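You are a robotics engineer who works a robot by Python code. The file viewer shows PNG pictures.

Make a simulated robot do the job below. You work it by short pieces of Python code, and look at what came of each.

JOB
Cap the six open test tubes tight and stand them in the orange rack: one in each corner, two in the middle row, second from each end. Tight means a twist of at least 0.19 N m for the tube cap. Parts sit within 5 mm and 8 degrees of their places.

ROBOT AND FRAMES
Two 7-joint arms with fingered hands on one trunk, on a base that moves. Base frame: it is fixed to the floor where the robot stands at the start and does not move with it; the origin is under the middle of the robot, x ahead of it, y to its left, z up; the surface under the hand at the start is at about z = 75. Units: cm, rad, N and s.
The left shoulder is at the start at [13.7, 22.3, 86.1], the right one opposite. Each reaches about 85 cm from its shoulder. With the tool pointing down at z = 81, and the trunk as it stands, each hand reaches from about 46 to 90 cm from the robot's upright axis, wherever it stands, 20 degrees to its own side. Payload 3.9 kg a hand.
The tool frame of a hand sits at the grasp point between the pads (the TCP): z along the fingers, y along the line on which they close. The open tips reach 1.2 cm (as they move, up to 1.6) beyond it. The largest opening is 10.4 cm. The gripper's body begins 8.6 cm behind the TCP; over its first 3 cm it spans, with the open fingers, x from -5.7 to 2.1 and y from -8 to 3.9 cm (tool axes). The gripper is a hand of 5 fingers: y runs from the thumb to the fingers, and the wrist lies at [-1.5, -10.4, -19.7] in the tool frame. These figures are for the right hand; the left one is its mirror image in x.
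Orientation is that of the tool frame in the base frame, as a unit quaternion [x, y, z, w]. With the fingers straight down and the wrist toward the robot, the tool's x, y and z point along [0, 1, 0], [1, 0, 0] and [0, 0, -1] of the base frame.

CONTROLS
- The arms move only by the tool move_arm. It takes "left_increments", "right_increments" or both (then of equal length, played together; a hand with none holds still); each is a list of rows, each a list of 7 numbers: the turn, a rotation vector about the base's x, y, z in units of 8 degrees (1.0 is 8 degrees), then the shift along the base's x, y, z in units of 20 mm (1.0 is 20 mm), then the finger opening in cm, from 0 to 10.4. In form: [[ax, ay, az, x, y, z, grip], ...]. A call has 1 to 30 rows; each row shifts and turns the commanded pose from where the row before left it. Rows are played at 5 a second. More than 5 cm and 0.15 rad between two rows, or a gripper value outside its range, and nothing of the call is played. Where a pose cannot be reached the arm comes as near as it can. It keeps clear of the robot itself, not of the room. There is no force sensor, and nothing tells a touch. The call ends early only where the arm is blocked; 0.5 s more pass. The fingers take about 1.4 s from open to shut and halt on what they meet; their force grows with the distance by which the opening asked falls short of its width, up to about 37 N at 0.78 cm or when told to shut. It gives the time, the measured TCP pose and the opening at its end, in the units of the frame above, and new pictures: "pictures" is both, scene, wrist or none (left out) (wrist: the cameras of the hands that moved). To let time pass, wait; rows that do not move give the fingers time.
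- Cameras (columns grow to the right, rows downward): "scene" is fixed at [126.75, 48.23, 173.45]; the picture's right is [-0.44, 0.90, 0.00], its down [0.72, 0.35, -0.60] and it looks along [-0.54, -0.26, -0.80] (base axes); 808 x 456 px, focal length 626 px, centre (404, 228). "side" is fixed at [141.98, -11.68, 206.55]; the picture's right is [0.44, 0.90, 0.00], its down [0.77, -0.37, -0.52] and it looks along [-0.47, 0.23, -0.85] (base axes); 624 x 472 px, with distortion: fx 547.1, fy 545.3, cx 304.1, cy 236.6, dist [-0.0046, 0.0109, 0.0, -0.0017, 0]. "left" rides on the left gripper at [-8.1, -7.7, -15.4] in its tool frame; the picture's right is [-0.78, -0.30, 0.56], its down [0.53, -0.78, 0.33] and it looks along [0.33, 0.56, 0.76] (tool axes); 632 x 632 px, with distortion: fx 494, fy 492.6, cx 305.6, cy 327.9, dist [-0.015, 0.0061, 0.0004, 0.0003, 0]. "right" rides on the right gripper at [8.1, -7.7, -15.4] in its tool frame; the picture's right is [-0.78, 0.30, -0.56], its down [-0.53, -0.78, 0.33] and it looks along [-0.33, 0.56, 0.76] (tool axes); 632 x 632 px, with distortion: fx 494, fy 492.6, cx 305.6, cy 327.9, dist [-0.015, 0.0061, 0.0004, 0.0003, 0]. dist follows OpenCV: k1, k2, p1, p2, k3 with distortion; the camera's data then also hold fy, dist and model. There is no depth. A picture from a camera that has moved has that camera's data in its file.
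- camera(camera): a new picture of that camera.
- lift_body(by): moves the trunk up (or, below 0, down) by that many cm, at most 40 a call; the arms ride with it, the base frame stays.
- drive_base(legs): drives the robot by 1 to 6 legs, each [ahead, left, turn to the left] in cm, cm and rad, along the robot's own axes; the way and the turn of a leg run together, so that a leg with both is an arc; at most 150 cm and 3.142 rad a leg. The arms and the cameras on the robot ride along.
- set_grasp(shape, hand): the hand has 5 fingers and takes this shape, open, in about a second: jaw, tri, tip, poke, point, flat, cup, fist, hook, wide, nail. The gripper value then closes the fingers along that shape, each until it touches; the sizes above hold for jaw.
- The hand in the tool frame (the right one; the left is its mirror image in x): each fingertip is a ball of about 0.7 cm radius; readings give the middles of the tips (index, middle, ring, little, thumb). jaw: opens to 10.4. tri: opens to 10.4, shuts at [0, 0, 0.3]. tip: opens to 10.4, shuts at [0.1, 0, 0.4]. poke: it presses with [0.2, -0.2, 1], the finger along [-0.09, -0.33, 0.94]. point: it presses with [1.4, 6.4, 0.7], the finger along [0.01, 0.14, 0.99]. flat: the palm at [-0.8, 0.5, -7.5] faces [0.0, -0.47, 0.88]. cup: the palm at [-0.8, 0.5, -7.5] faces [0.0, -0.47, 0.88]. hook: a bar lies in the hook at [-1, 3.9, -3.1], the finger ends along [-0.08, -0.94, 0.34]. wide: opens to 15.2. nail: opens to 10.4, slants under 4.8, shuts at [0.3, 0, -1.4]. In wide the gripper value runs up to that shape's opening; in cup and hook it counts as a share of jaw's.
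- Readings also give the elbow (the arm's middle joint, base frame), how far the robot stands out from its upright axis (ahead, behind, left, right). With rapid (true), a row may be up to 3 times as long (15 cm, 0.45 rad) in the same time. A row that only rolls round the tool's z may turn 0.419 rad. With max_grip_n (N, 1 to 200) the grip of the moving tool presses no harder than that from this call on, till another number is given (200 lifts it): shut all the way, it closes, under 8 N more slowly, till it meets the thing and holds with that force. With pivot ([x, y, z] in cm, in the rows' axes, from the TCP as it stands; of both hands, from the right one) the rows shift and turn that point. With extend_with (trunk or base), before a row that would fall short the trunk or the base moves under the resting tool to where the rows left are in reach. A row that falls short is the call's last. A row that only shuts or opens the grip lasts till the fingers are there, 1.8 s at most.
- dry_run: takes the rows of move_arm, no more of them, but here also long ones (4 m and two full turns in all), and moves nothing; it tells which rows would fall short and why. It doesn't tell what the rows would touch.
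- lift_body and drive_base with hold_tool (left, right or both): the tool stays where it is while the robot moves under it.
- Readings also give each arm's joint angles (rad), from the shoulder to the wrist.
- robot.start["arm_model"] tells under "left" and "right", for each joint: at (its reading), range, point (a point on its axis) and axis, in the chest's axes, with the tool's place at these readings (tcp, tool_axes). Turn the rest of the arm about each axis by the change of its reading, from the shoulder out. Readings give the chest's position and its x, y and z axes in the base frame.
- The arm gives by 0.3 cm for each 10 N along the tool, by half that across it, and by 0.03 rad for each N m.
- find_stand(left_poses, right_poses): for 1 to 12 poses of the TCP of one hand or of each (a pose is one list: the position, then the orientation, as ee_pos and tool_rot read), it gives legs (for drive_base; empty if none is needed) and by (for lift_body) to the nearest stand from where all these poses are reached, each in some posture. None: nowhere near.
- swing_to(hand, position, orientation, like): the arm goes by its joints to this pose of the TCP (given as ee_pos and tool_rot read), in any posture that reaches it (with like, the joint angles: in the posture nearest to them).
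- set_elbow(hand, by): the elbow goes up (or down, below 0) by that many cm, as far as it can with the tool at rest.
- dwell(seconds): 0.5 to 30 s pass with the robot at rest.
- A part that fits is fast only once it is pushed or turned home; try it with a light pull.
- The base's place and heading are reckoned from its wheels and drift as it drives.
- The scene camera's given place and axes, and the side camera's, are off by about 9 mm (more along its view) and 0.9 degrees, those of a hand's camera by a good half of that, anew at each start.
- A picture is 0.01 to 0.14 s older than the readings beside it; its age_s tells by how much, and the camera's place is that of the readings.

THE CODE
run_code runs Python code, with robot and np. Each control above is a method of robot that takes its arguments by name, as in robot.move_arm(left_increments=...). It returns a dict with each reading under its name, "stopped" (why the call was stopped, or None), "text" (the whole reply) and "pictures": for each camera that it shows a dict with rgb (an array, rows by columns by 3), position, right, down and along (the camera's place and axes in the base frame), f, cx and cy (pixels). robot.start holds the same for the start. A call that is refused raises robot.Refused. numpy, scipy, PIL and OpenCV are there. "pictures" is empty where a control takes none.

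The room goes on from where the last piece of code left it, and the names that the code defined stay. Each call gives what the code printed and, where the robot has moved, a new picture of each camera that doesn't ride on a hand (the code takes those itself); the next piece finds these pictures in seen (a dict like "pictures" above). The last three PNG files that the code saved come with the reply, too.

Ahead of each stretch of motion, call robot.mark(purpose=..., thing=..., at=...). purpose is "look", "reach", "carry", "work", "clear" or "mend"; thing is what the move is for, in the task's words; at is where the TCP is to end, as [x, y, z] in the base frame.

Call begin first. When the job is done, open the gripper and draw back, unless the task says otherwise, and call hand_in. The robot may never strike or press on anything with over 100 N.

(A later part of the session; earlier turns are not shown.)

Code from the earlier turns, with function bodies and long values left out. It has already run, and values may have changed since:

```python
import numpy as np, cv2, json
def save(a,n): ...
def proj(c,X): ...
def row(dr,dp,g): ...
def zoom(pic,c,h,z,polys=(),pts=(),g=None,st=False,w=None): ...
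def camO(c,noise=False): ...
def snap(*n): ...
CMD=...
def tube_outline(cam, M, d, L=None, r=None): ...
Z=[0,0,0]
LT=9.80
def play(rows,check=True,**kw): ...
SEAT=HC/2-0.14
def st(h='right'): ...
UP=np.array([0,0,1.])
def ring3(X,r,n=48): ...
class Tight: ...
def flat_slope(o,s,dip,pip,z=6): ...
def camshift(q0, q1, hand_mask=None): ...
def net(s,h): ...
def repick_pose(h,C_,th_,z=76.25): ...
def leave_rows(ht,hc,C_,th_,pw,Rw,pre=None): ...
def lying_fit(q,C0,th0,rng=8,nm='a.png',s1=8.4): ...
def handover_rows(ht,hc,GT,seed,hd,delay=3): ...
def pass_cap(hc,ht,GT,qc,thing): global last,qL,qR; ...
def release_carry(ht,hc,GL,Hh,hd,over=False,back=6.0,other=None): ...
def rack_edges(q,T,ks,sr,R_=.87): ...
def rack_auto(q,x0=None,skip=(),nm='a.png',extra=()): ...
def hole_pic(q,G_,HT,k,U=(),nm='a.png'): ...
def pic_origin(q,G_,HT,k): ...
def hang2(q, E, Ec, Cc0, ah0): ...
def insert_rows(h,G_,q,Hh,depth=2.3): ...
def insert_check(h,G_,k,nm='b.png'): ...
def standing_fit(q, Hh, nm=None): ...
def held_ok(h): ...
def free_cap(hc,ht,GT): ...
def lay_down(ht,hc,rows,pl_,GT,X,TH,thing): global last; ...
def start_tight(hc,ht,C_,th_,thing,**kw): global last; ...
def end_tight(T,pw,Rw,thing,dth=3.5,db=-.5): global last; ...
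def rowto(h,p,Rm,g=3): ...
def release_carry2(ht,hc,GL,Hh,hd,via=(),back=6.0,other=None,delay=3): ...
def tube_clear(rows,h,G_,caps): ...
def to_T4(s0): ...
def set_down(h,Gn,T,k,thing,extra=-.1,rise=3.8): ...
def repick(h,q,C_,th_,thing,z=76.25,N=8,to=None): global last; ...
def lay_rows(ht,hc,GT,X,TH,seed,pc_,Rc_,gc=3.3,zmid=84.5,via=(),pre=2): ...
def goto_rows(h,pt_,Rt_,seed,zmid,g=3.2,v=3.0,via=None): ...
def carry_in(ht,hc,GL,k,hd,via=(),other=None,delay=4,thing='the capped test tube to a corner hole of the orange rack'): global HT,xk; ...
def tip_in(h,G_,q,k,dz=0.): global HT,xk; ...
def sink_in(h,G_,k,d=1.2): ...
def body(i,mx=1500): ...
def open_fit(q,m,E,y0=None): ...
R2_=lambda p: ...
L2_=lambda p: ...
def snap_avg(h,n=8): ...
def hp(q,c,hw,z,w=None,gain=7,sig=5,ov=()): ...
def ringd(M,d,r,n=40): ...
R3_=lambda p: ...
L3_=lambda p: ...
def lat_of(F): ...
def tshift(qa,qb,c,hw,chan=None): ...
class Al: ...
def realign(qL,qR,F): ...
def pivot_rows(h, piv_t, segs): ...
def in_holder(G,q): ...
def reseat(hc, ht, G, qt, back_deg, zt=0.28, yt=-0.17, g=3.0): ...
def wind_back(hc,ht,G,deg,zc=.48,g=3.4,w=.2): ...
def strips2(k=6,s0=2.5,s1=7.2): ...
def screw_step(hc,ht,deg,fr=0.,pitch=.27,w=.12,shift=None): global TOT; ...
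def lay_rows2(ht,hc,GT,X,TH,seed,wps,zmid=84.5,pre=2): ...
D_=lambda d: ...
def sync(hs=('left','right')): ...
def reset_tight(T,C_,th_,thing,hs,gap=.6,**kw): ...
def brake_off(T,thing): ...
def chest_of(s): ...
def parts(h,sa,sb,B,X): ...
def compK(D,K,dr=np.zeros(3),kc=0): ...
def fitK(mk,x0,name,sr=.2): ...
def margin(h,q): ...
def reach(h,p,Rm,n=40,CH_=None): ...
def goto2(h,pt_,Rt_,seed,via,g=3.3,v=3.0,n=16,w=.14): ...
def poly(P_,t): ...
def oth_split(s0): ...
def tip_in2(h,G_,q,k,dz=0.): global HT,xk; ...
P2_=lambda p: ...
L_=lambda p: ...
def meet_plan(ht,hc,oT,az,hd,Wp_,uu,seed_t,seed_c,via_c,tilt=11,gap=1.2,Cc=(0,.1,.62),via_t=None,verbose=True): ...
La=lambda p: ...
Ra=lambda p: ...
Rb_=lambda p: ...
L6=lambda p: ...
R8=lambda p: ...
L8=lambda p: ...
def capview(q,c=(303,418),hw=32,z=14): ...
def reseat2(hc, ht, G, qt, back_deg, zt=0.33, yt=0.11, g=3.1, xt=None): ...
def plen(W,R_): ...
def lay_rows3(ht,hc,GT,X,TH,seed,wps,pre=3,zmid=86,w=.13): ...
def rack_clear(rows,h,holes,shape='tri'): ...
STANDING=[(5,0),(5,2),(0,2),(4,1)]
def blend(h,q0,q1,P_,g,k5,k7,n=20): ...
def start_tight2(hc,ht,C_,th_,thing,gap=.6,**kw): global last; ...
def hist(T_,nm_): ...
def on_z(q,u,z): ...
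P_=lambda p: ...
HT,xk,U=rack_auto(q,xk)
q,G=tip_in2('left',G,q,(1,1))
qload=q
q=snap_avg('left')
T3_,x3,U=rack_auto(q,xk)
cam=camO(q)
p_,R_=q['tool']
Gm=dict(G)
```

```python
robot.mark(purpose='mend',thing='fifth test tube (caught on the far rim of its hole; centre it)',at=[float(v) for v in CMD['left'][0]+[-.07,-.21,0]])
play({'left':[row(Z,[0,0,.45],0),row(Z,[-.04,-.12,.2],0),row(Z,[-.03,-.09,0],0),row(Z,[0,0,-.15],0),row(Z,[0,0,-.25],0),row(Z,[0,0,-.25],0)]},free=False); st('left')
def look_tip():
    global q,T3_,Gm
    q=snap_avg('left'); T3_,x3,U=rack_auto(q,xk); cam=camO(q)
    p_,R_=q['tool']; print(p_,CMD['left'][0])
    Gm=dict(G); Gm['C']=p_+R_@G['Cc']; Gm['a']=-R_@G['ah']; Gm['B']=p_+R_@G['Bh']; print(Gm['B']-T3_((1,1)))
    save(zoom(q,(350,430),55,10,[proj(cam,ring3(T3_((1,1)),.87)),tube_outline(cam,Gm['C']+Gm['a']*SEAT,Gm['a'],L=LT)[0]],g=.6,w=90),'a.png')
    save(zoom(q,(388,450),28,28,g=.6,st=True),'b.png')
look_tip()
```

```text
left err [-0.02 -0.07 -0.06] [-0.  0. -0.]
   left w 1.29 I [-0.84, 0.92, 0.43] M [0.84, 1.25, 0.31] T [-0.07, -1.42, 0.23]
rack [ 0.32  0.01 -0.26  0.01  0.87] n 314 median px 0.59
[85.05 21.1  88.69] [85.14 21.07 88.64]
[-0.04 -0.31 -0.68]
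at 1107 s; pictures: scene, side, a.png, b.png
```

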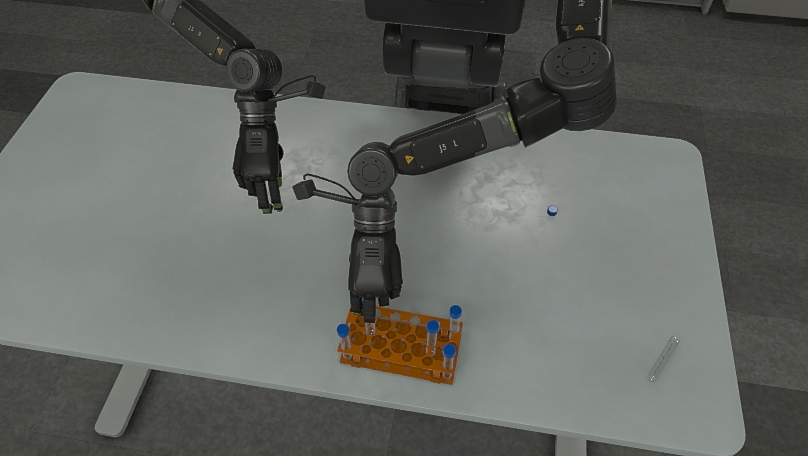

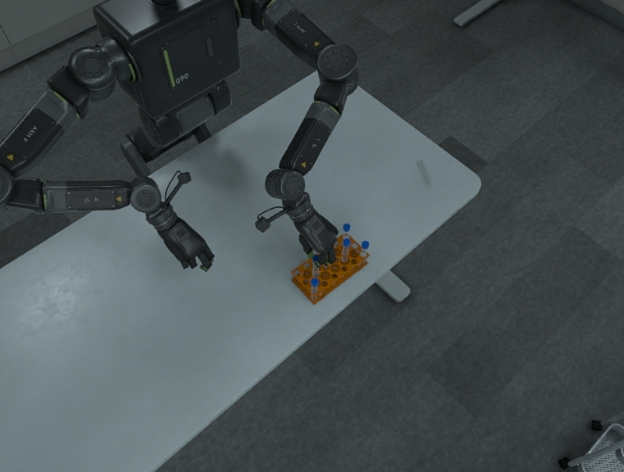

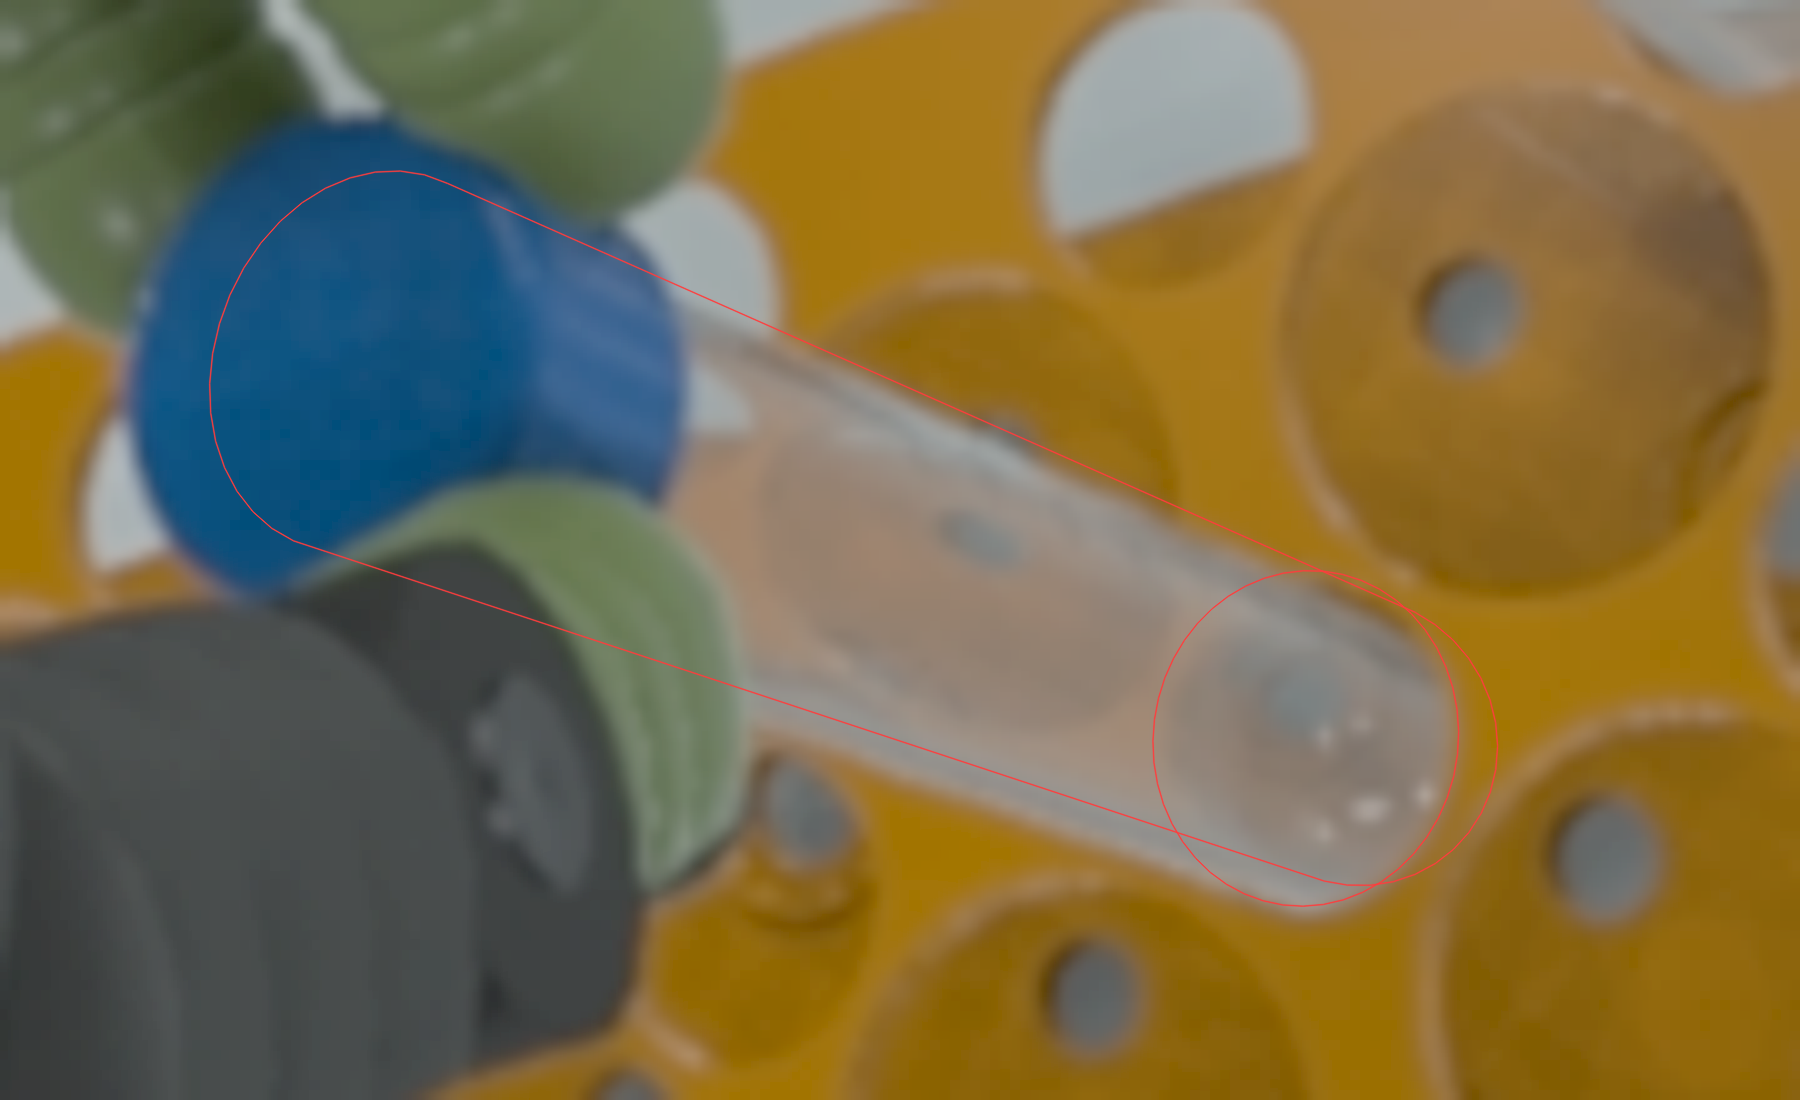

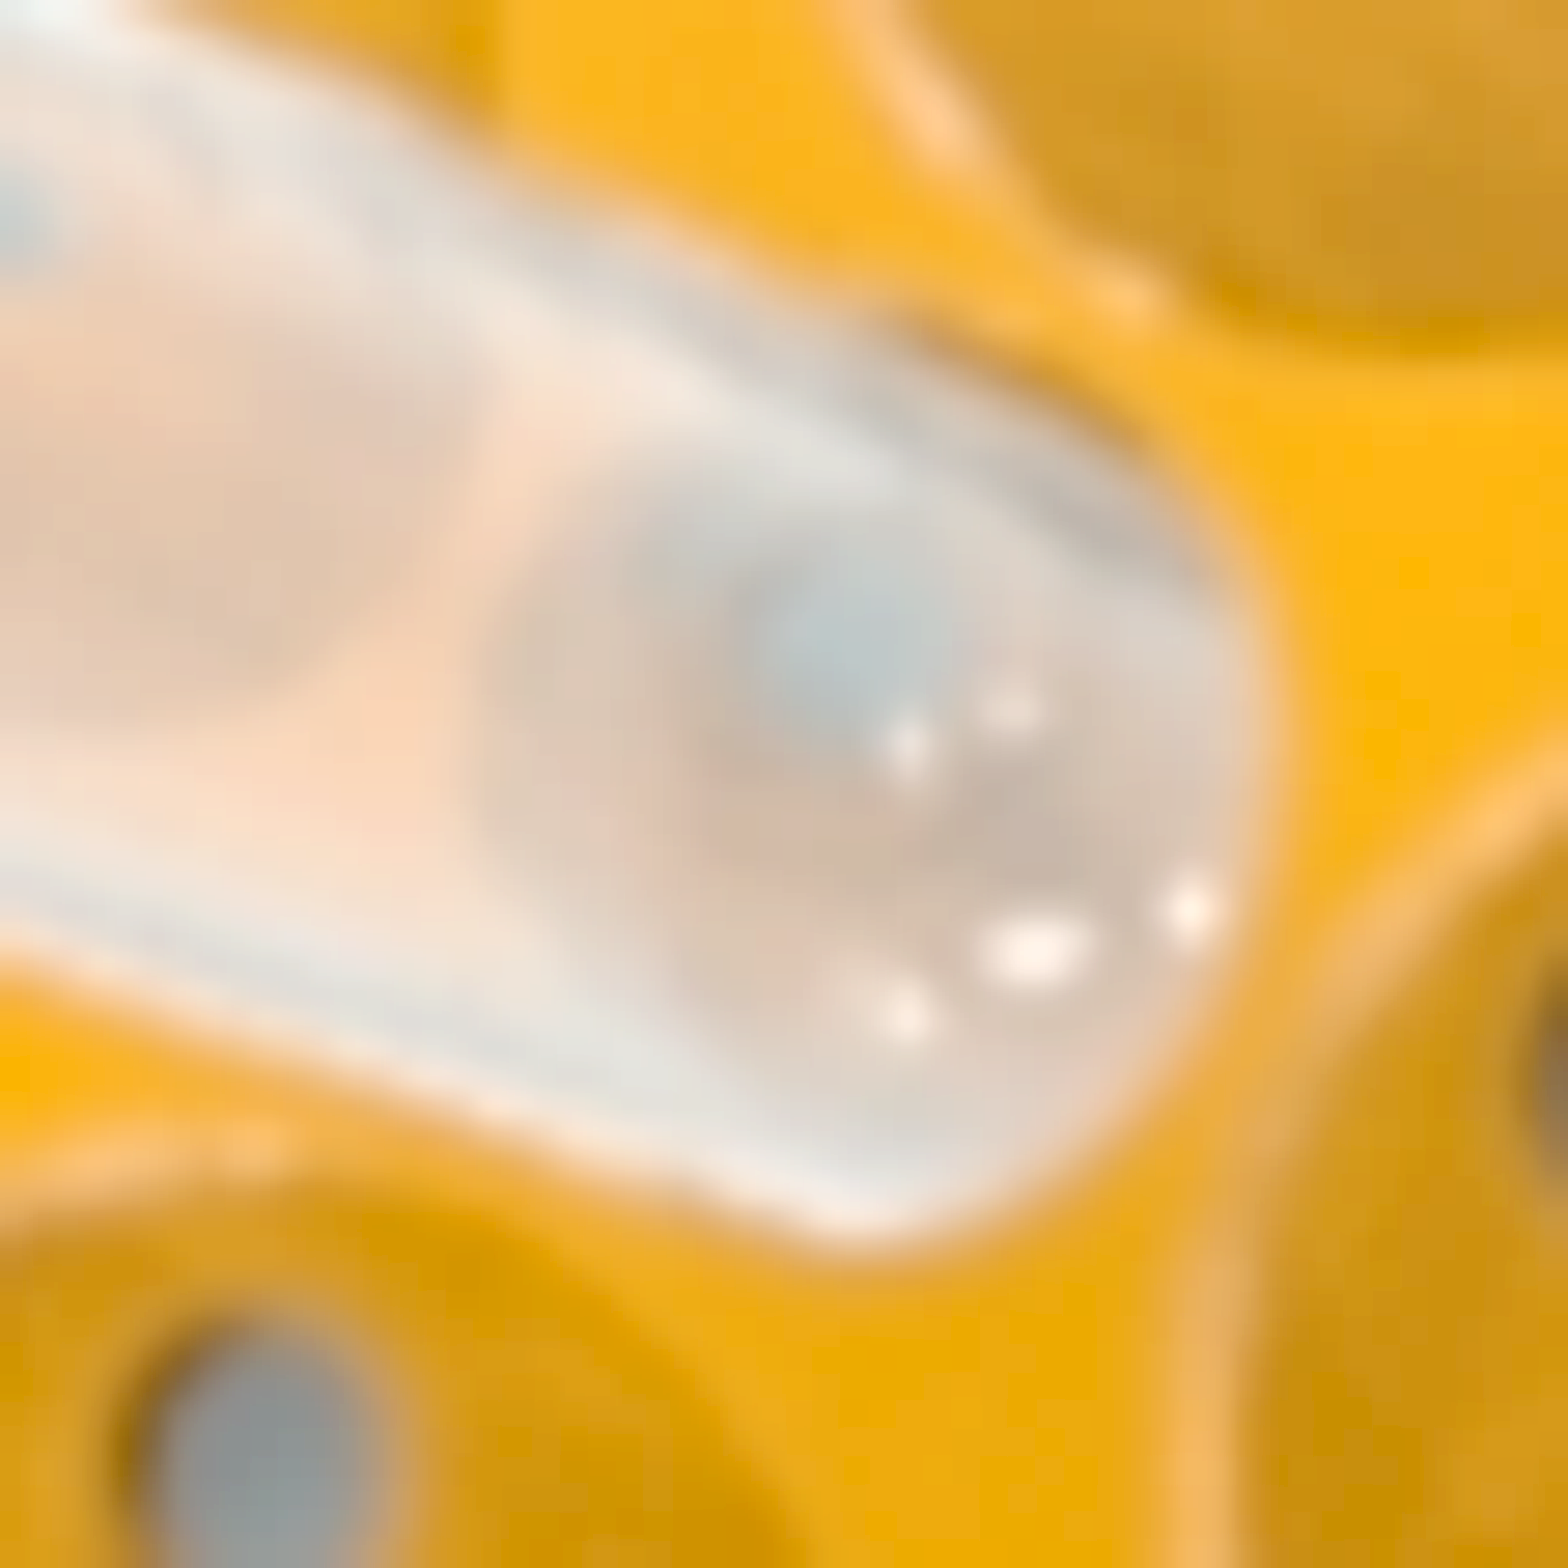

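```python
HT=T3_; Hn=HT((1,1)); p_,R_=q['tool']
Gn=dict(G); Gn['C']=p_+R_@np.array([.25,.14,.45]); Bz=Gm['B'][2]-.12; Gn['B']=np.r_[Hn[:2]+[-.02,-.04],Bz]; a_=Gn['C']-Gn['B']; Gn['a']=a_/np.linalg.norm(a_); Gn['Bh']=R_.T@(Gn['B']-p_)
print(Gn,Hn)
robot.mark(purpose='carry',thing='fifth test tube into the rack, middle row',at=[float(v) for v in CMD['left'][0]-UP*3.3])
set_down('left',Gn,HT,(1,1),'let go of the fifth test tube in the rack',rise=4.2)
q=snap('left'); HT,xk,U=rack_auto(q,xk); S2=standing_fit(q,HT((1,1))); hole_pic(q,S2,HT,(1,1)); STANDING.append((1,1))
```

```text
{'C': array([85.08, 21.39, 88.24]), 'a': array([-0.  , -0.02,  1.  ]), 'B': array([85.1 , 21.6 , 78.68]), 'Bh': array([ 0.54,  0.14, 10.01]), 'Cc': array([0.22, 0.14, 0.49]), 'ah': array([ 0.01, -0.01,  1.  ])} [85.12 21.64 79.48]
   left err [0.04 0.15 0.03] [ 0.  0. -0.]
   left w 1.24 I [-0.92, 1.05, 0.36] M [0.84, 1.25, 0.31] T [-0.12, -1.37, 0.19]
   left err [0.04 0.16 0.01] [-0.    0.01 -0.  ]
   left err [-0.12  0.04  0.09] [ 0.  0. -0.]
rack [ 0.4  -0.07 -0.14  0.01  0.87] n 336 median px 0.54
cap [85.23 21.64 84.81] tilt 0.9 cap - hole [0.04 0.08 5.2 ] cost 2.7/70
at 1111 s; pictures: scene, side, a.png
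```

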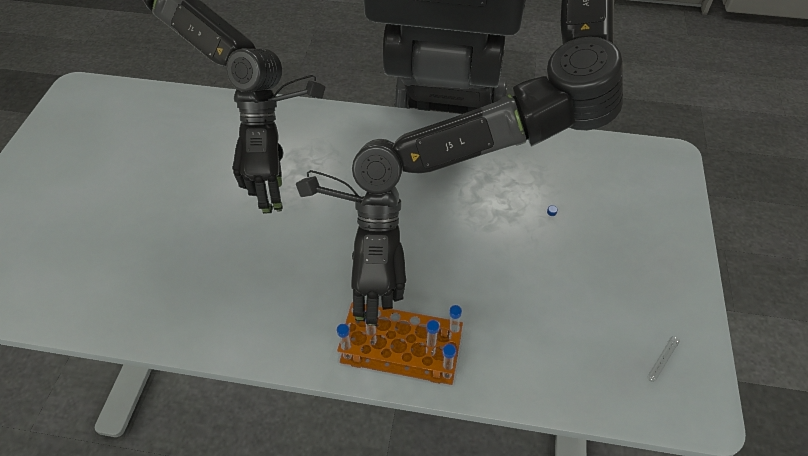

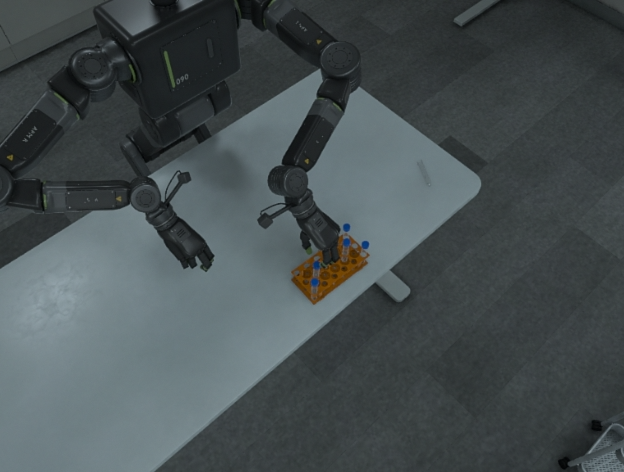

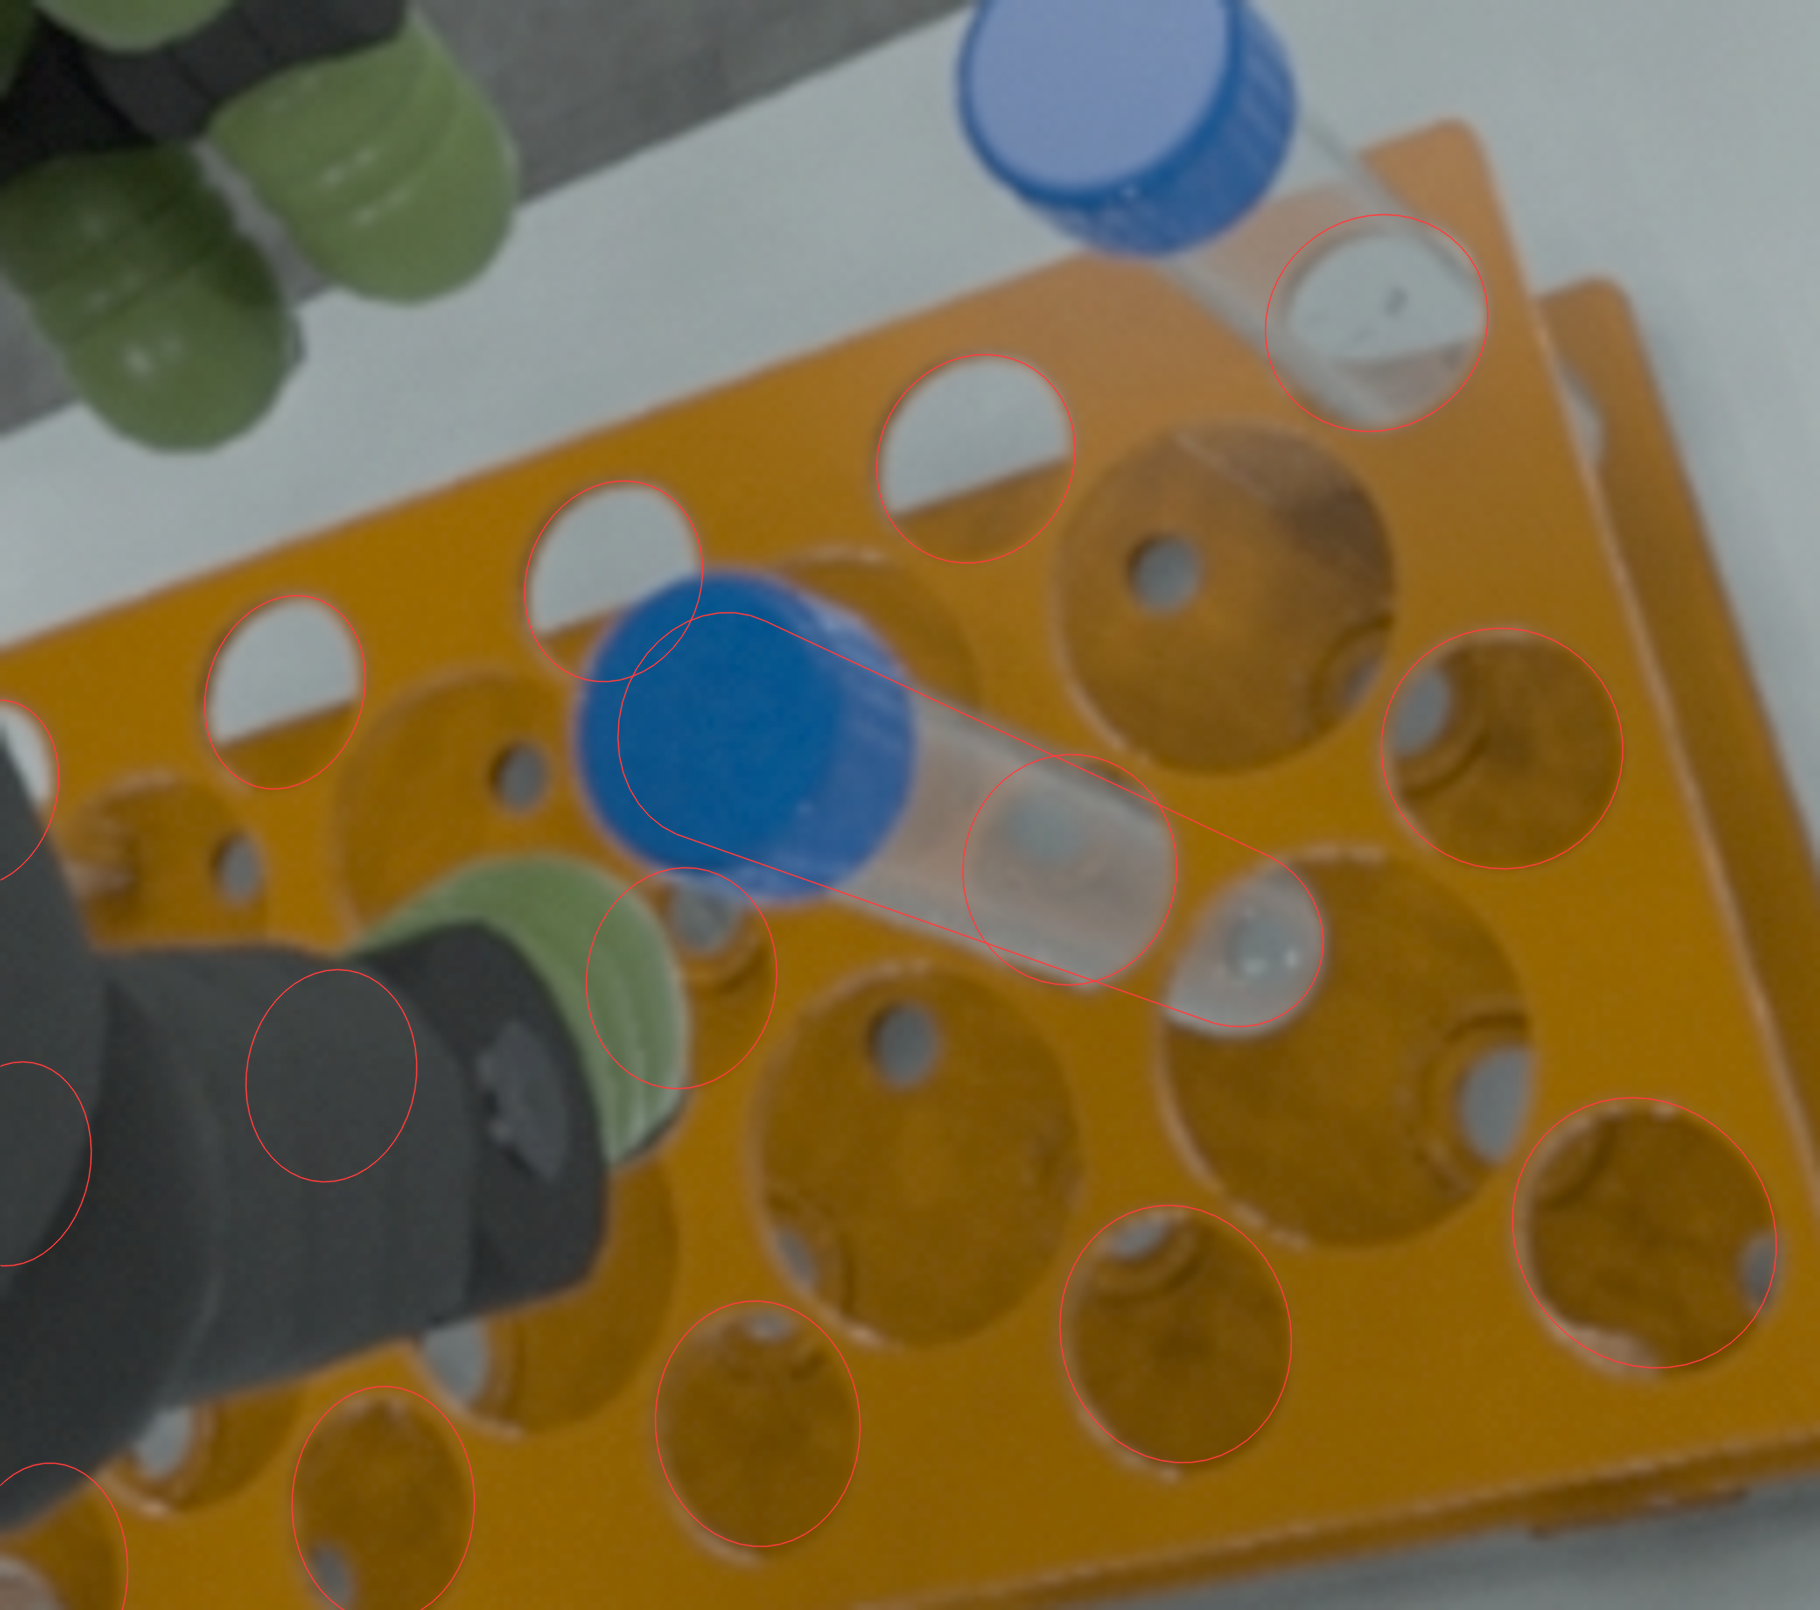

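```python
print(standing_fit(q,HT((0,2)))['C']-HT((0,2)))
for i in range(600,628):
    b=body(i,1300)
    if b: print('-----',i); print(b)
```

```text
)+[row(Z,Z,0)]; k=30-max(len(A),len(B))
    while len(A)<len(B): A.append(row(Z,Z,0))
    while len(B)<len(A): B.append(row(Z,Z,0))
    for dc,dt_ in((310,35),(330,20),(350,0)):
        t=robot.dry_run(right_increments=A+[row(-UP*np.radians(dc/k),Z,0)]*k,left_increments=B+[row(UP*np.radians(dt_/k),Z,0)]*k)['text']; print('   ',az,hd,dc,dt_,30-k,' | '.join(l[:170] for l in t.split('\n') if 'fingertips' not in l))
----- 613
rows,tp,Rs,Rh_=meet_plan('left','right',oT,-60,60,Wp,uu,[-.07,.48,-.7,1.82,-.07,.1,1.92],None,[[96,-18,85],[78,5,93.5]],gap=1.35)
robot.mark(purpose='carry',thing='fifth cap over the mouth of the fifth test tube',at=[float(v) for v in tp])
play(rows); show(); held_ok('left'); sync()
qL=snap_avg('left',8); qR=snap_avg('right',8)
save(zoom(qL,(420,335),60,10,g=.7,w=85),'a.png'); save(hp(qR,(265,430),55,10,w=85,gain=4),'b.png')
----- 614
import time, inspect
print(time.strftime('%H:%M:%S %d %b', time.gmtime()))
for f in [pair4, lat_of, pivot_rows, screw_step, cam_motion]:
    print(inspect.getsource(f))

----- 615
for f in [pair4, lat_of, pivot_rows, screw_step, cam_motion]:
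    try:
        print(inspect.getsource(f))
    except Exception as e:
        print(f.__name__, f.__code__.co_filename, f.__code__.co_firstlineno, inspect.signature(f), e)
print(inspect.getsource(body))

----- 616
for i in range(606,614):
    print('-----',i); print(body(i,2500))
for f in [zoom,hp,cc,save]:
    try: print(inspect.getsource(f))
    except Exception as e: print(f.__name__, inspect.signature(f))

----- 617
save(zoom(qL,(420,335),60,10,g=.7,w=85),'a.png'); save(hp(qR,(265,430),55,10,w=85,gain=4),'b.png')
print(''.join(linecache.cache['pair4src'][2]) if 'pair4src' in linecache.cache else 'none')
print([k for k in linecache.cache if not k.startswith('code') and not k.startswith('/')])
import re
for i in range(500,614):
    b=''.join(linecache.getlines('code%d'%i))
    if 'pair4(' in b: print(i,[l.strip()[:400] for l in b.split('\n') if 'pair4(' in l])

----- 618
La=lambda p:cc((335,275),10,p); Ra=lambda p:cc((180,375),10,p)
mt=La((845,690)); Et=[La(p) for p in[(0,985),(250,825),(440,700),(370,1195),(600,1066),(790,960)]]
Bt=[La(p) for p in[(915,232),(1070,405),(1180,510),(1300,618),(1350,595),(1450,505),(1550,390),(1430,270)]]
Ec=[Ra(p) for p in[(600,492),(700,458),(800,425),(480,792),(600,780),(750,762)]]
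pl_,Rl=qL['tool']; M0=pl_+Rl@oT['Mt']; d0=Rl@oT['dt']
F=pair4(qL,qR,mt,Et,Ec,M0=M0,d0=d0,dprior=.05,Cc0=(0,.1,.6),cprior=.15,Bt=Bt,aprior=.08,Mp=(.2,.2,.2),r0=.73,rs=.01,ks=(1.09,.81))
vv=np.cross(UP,uu); l_,g_=lat_of(F); print('u %.3f v %.3f gap %.3f'%(l_@uu,l_@vv,g_),'tilt u,v',np.degrees((F['a']-F['d'])@uu),np.degrees((F['a']-F['d'])@vv))
for i in range(514,524): print('--',i); print(body(i,1400))

----- 619
save(zoom(qR,(285,432),35,16,g=.7,w=55),'a.png')
for f in [held_fit,_hf,screw2,strips2,reseat,in_holder,hang_fit]:
    try: print(inspect.getsource(f))
    except Exception as e: print(f.__name__, inspect.signature(f))

----- 620
Rb_=lambda p:cc((230,397),16,p)
Rr_=[Rb_(p) for p in[(700,278),(635,335),(592,420),(578,500),(586,590),(625,675),(690,740),(765,778)]]
F=pair4(qL,qR,mt,Et,Ec,Rc_=Rr_,M0=M0,d0=d0,dprior=.05,Cc0=(0,.1,.6),cprior=.15,Bt=Bt,aprior=.08,Mp=(.2,.2,.2),r0=.73,rs=.02,ks=(1.09,.81))
l_,g_=lat_of(F); print('u %.3f v %.3f gap %.3f'%(l_@uu,l_@vv,g_),'tilt u,v',np.degrees((F['a']-F['d'])@uu),np.degrees((F['a']-F['d'])@vv))
o=held_fit(qL,z0=.5); print(o['z'],o['sl'],o['y0'],o['n'],qL['state']['left_fingertips'])
save(o['im'],'b.png')

----- 621
F0=F; dl=uu*(-.02)+vv*(-.13); q0L=qL; q0R=qR; dn=F['d']
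robot.mark(purpose='carry',thing='fifth cap: hook its low side over the neck',at=[float(v) for v in CMD['right'][0]+dl-dn*1.33])
play({'right':[row(Z,dl*.5-dn*.25,0),row(Z,dl*.5-dn*.4,0),row(Z,-dn*.3,0),row(Z,-dn*.2,0),row(Z,-dn*.18,0)]},free=False)
qL=snap_avg('left',8); qR=snap_avg('right',8); print(cam_motion(q0L,qL)); st('left'); st('right')
save(zoom(qL,(420,335),60,10,g=.7,w=85),'a.png'); save(hp(qR,(265,430),55,10,w=85,gain=4),'b.png')

----- 622
Bt2=[La(p) for p in[(775,600),(880,700),(990,800),(1030,798),(1130,712),(1245,585),(1180,497),(1130,440)]]
Ec2=[Ra(p) for p in[(660,455),(780,413),(900,370),(540,772),(660,750),(800,730)]]
Fb=pair4(qL,qR,mt,Et,Ec2,M0=F0['M'],d0=F0['d'],dprior=.03,Cc0=F0['Cc'],cprior=.06,Bt=Bt2,aprior=.05,Mp=(.1,.1,.1),r0=.73,rs=.02,ks=(1.09,.81))
l_,g_=lat_of(Fb); print('u %.3f v %.3f gap %.3f'%(l_@uu,l_@vv,g_),'tilt u,v',np.degrees((Fb['a']-Fb['d'])@uu),np.degrees((Fb['a']-Fb['d'])@vv))
m_=cam_motion(q0R,qR); print(m_, m_[3:]@uu, m_[3:]@vv)

----- 623
dl=-uu*.50-vv*.0
robot.mark(purpose='carry',thing='fifth cap: hook its low side over the neck',at=[float(v) for v in CMD['right'][0]+dl-dn*.38])
play({'right':[row(Z,-dn*.12,0),row(Z,-dn*.08,0)]+[row(Z,dl*f-dn*z_,0) for f,z_ in((.2,0),(.22,.01),(.22,.03),(.2,.06),(.16,.08))]},free=False)
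qL=snap_avg('left',8); qR=snap_avg('right',8); m_=cam_motion(q0L,qL); print(m_,m_[3:]@uu,m_[3:]@vv); st('left'); st('right')
save(zoom(qL,(420,335),60,10,g=.7,w=85),'a.png'); save(zoom(qR,(285,432),35,16,g=.7,w=55),'b.png')

----- 624
Bt3=[La(p) for p in[(770,755),(870,835),(975,922),(1020,925),(1130,830),(1238,715),(1180,620),(1120,555)]]
Et3=[La(p) for p in[(0,1030),(250,888),(450,780),(520,1192),(660,1125),(900,1022)]]
Ec3=[Rb_(p) for p in[(400,315),(520,275),(640,235),(380,782),(520,772),(680,758)]]
Rr3=[Rb_(p) for p in[(785,275),(745,350),(733,430),(742,510),(775,585),(835,660)]]
Rt3=[La(p) for p in[(975,988),(905,910),(945,962)]]
Fc=pair4(qL,qR,None,Et3,Ec3,Rt=Rt3,Rc_=Rr3,M0=Fb['M']-uu*.35,d0=Fb['d']-uu*.07,dprior=.05,Cc0=Fb['Cc'],cprior=.06,Bt=Bt3,aprior=.05,Mp=(.12,.3,.3),r0=.73,rs=.02,ks=(1.09,.81))
l_,g_=lat_of(Fc); print('u %.3f v %.3f gap %.3f'%(l_@uu,l_@vv,g_),'tilt u,v',np.degrees((Fc['a']-Fc['d'])@uu),np.degrees((Fc['a']-Fc['d'])@vv))
dm=Fc['M']-Fb['M']; print('mouth moved',dm@uu,dm@vv,dm[2])
m_=cam_motion(q0R,qR); print(m_, m_[3:]@uu, m_[3:]@vv)

----- 625
robot.mark(purpose='mend',thing='fifth cap: ease it off the rim so the neck slips in',at=[float(v) for v in CMD['right'][0]+dn*.18])
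play({'right':[row(Z,dn*.09,0),row(Z,dn*.09,0)]},free=False)
qL=snap_avg('left',8); qR=snap_avg('right',8); m_=cam_motion(q0L,qL); print(m_,m_[3:]@uu,m_[3:]@vv); st('left'); st('right')
save(zoom(qL,(420,335),60,10,g=.7,w=85),'a.png'); save(zoom(qR,(285,432),35,16,g=.7,w=55),'b.png')

----- 626
Bt4=[La(p) for p in[(800,768),(900,848),(1005,938),(1050,940),(1160,838),(1270,725),(1215,632),(1155,565)]]
Et4=[La(p) for p in[(0,1035),(250,905),(450,800),(545,1192),(680,1132),(920,1032)]]
Ec4=[Rb_(p) for p in[(400,340),(520,295),(620,255),(380,800),(520,783),(680,762)]]
Rr4=[Rb_(p) for p in[(785,272),(745,345),(730,430),(740,510),(773,587),(835,662)]]
Rt4=[La(p) for p in[(1003,998),(932,915),(972,972)]]
Fd=pair4(qL,qR,None,Et4,Ec4,Rt=Rt4,Rc_=Rr4,M0=Fc['M']+UP*.1,d0=Fc['d'],dprior=.05,Cc0=Fc['Cc'],cprior=.06,Bt=Bt4,aprior=.05,Mp=(.12,.3,.3),r0=.73,rs=.02,ks=(1.09,.81))
l_,g_=lat_of(Fd); print('u %.3f v %.3f gap %.3f'%(l_@uu,l_@vv,g_),'tilt u,v',np.degrees((Fd['a']-Fd['d'])@uu),np.degrees((Fd['a']-Fd['d'])@vv))
dm=Fd['M']-Fb['M']; print('mouth moved',dm@uu,dm@vv,dm[2],'d u,v',Fd['d']@uu,Fd['d']@vv)
Rl=qL['tool'][1]; print('holder y.u %.2f y.v %.2f z.u %.2f z.v %.2f'%(Rl[:,1]@uu,Rl[:,1]@vv,Rl[:,2]@uu,Rl[:,2]@vv))
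print('tube at the pads',Fd['Mt']-Fd['dt']*Fd['Mt'][0]/Fd['dt'][0])
save(np.hstack([zoom(q0L,(345,400),60,7,g=.7),zoom(qL,(345,400),60,7,g=.7)]),'b.png')

----- 627
w5=vv*np.radians(5.0); piv=np.array([0,.1,.58])
rl=pivot_rows('left',piv,[(w5*f,np.zeros(3)) for f in(0,0,.2,.3,.3,.2)])
rr_=[row(Z,UP*z_,0) for z_ in(.09,.08,0,0,0,0)]
robot.mark(purpose='mend',thing='fifth test tube: its neck into the low side of the cap',at=[float(v) for v in CMD['left'][0]])
play({'left':rl['left'],'right':rr_},free=False)
qL=snap_avg('left',8); qR=snap_avg('right',8); st('left'); st('right')
save(zoom(qL,(420,335),60,10,g=.7,w=85),'a.png'); save(zoom(qR,(285,432),35,16,g=.7,w=55),'b.png')
at 1111 s; pictures: none, as the robot has not moved
```

```python
print(standing_fit(q,HT((0,2)))['C']-HT((0,2)))
for i in range(603,612):
    b=body(i,1500)
    if b: print('-----',i); print(b)
```

```text
cap [89.35 18.98 84.81] tilt 0.8 cap - hole [ 0.06 -0.03  5.21] cost 1.7/70
[ 0.06 -0.03  5.21]
----- 603
set_down('left',Gn,HT2,(4,1),'let go of the fourth test tube in the rack',rise=4.2)
q=snap('left'); HT,xk,U=rack_auto(q,xk); S41=standing_fit(q,HT((4,1))); hole_pic(q,S41,HT,(4,1))
----- 604
idx=[i for i in range(470,600) if any(k in ''.join(linecache.getlines(f'code{i}')) for k in('refit_tube(','cap_seen(','open_fit(','pair4(','pivot_rows('))]; print(idx)
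for i in idx[:9]: print('---',i); print(body(i,1300))
----- 605
for i in (483,513,514,515,516,517,518,519): print('---',i); print(body(i,1100))
sync()
p2,R2=tube_grasp('left',2); R2g=rotm(UP,np.radians(-7))@R2; pl,Rl=CMD['left']
r2,S2=plan(left=[(np.array([76,30,90.]),ex(rv(R2g@Rl.T)*.25)@Rl,3.2),(p2+[4,0,8],ex(rv(R2g@Rl.T)*.8)@Rl,3.2),(p2+UP*2.4,R2g,3.2)])
# the rest of the right hand's way, corrected to end over the cap
rr=[list(r_) for r_ in REST['right']]; pe,Re=after(*CMD['right'],rr); print(pe-p4,np.degrees(rv(R4@Re.T)))
rows=pad({'right':rr,**r2},{'left':len(rr)-len(r2['left'])-8}); print(len(rr),len(r2['left']),dry(rows),hh(rows)); print(np.round(sim_path('left',S2['left'],last['left_joint angles'])[-1],2))
----- 606
R2g=rotm(UP,np.radians(-8))@R2
r2,S2=plan(v=1.8,w=.09,left=[(np.array([76,30,90.]),ex(rv(R2g@Rl.T)*.25)@Rl,3.2),(p2+[4,0,8],ex(rv(R2g@Rl.T)*.8)@Rl,3.2),(p2+UP*2.4,R2g,3.2)])
rows=pad({'right':rr,**r2},{'left':4}); print(len(r2['left']),hh(rows).min())
robot.mark(purpose='reach',thing='fifth test tube (left hand) and its cap (right hand)',at=[float(v) for v in p2])
play(rows); show(); qL=snap_avg('left',4); qR=snap_avg('right',2)
M,d=tubeW(2); c_=proj(camW(qL),M-d*4)[0]; print(c_)
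save(zoom(qL,c_,100,5,tube_outline(camW(qL),M,d)[:1],w=170,g=.7),'a.png')
Cs=cap_seen(qR,C4w); save(zoom(qR,proj(camO(qR),Cs)[0],80,4,[hull(cyl_sil(camO(qR),Cs-UP*HC/2,UP,RC,HC))],g=.7),'b.png')
----- 607
o_=(190,308)
E=refit_tube(qL,2,cc(o_,5,(1212,213)),[cc(o_,5,p) for p in[(1000,264),(800,423),(600,583),(450,703),(1120,411),(950,539),(760,683)]],win=1.5)
pg,Rg,X=tube_seen('left',qL,2); pg[2]=76.14; print(pg,X,qL['tool'][0],CMD['left'][0],np.degrees(rv(Rg@CMD['left'][1].T)))
sync(); pg,Rg,X=tube_seen('left',qL,2); pg[2]=76.14; print(pg,qL['tool'][0]-CMD['left'][0],qR['tool'][0]-CMD['right'][0])
save(zoom(qL,(360,408),100,5,tube_outline(camW(qL),*tubeW(2))[:1],E[:,:2] if len(E) else [],w=170,g=.7),'a.png')
for dh in(0,1,2,3):
    Rt=rotm(UP,np.radians(dh))@CMD['left'][1]; r1,S1=plan(v=1.0,left=[(pg,Rt,3.2)]); print(dh,dry(r1)[:150])
----- 608
Rt=rotm(UP,np.radians(1))@CMD['left'][1]; pg[:2]+=Rt[:2,1]*.05
r1,S1=plan(v=1.0,left=[(pg,Rt,3.2)]); pc,Rc=cap_pick_pose('right',qR,Cs); r2,S2=plan(v=1.0,right=[(pc,Rc,3.3)]); print(pc)
robot.mark(purpose='reach',thing='fifth test tube (left hand) and its cap (right hand)',at=[float(v) for v in pg])
play(pad({**r1,**r2}),free=False); show(); qL,qR=snap('left','right')
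print('tube in the left hand',qL['tool'][1].T@(X-qL['tool'][0])); Cs2=cap_seen(qR,Cs); print('cap in the right hand',qR['tool'][1].T@(Cs2-qR['tool'][0]))
save(np.hstack([zoom(qL,(360,400),80,5,w=110,g=.7),zoom(qR,(295,410),80,5,g=.7)]),'a.png')
----- 609
play({'left':[row(Z,np.array([-.03,-.05,-.19]),2.6)]},free=False); q_=snap('left'); print(q_['tool'][0],CMD['left'][0])
play({'left':[row(Z,Z,0)]},free=False,max_grip_n=10)
play({'right':[row(Z,Z,0)]},free=False,max_grip_n=15); last=robot.dwell(seconds=.5); st('left'); st('right')
qL=snap_avg('left',4); qR=snap('right'); print(qL['tool'][0])
save(np.hstack([zoom(qL,(370,390),85,5,w=110,g=.7),zoom(qR,(295,410),85,5,g=.7)]),'a.png')
----- 610
robot.mark(purpose='carry',thing='fifth test tube and its cap, to meet in front of the chest',at=[float(v) for v in Wp])
play({'left':[row(Z,[0,0,z_],0) for z_ in(.3,.5,.7,.8,.6)],'right':[row(Z,[0,0,z_],0) for z_ in(.2,.5,.7,.8,.8)]},free=False); st('left'); st('right'); held_ok('left')
qL=snap_avg('left',6); qR=snap('right'); freeze('T2'); freeze('C4')
save(np.hstack([hp(qL,(370,390),85,5,w=110,gain=4),zoom(qR,(295,410),85,5,g=.7)]),'a.png')
----- 611
L_=lambda p:cc((260,305),5,p)
oT=open_fit(qL,L_((790,183)),[L_(p) for p in[(590,183),(480,257),(370,332),(30,556),(690,359),(520,466),(340,579)]]); print(oT['Mt'],oT['dt'])
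print(inspect.getsource(lat_of)); print(linecache.cache['pair4src'][2] and ''.join(linecache.cache['pair4src'][2]))
at 1111 s; pictures: none, as the robot has not moved
```

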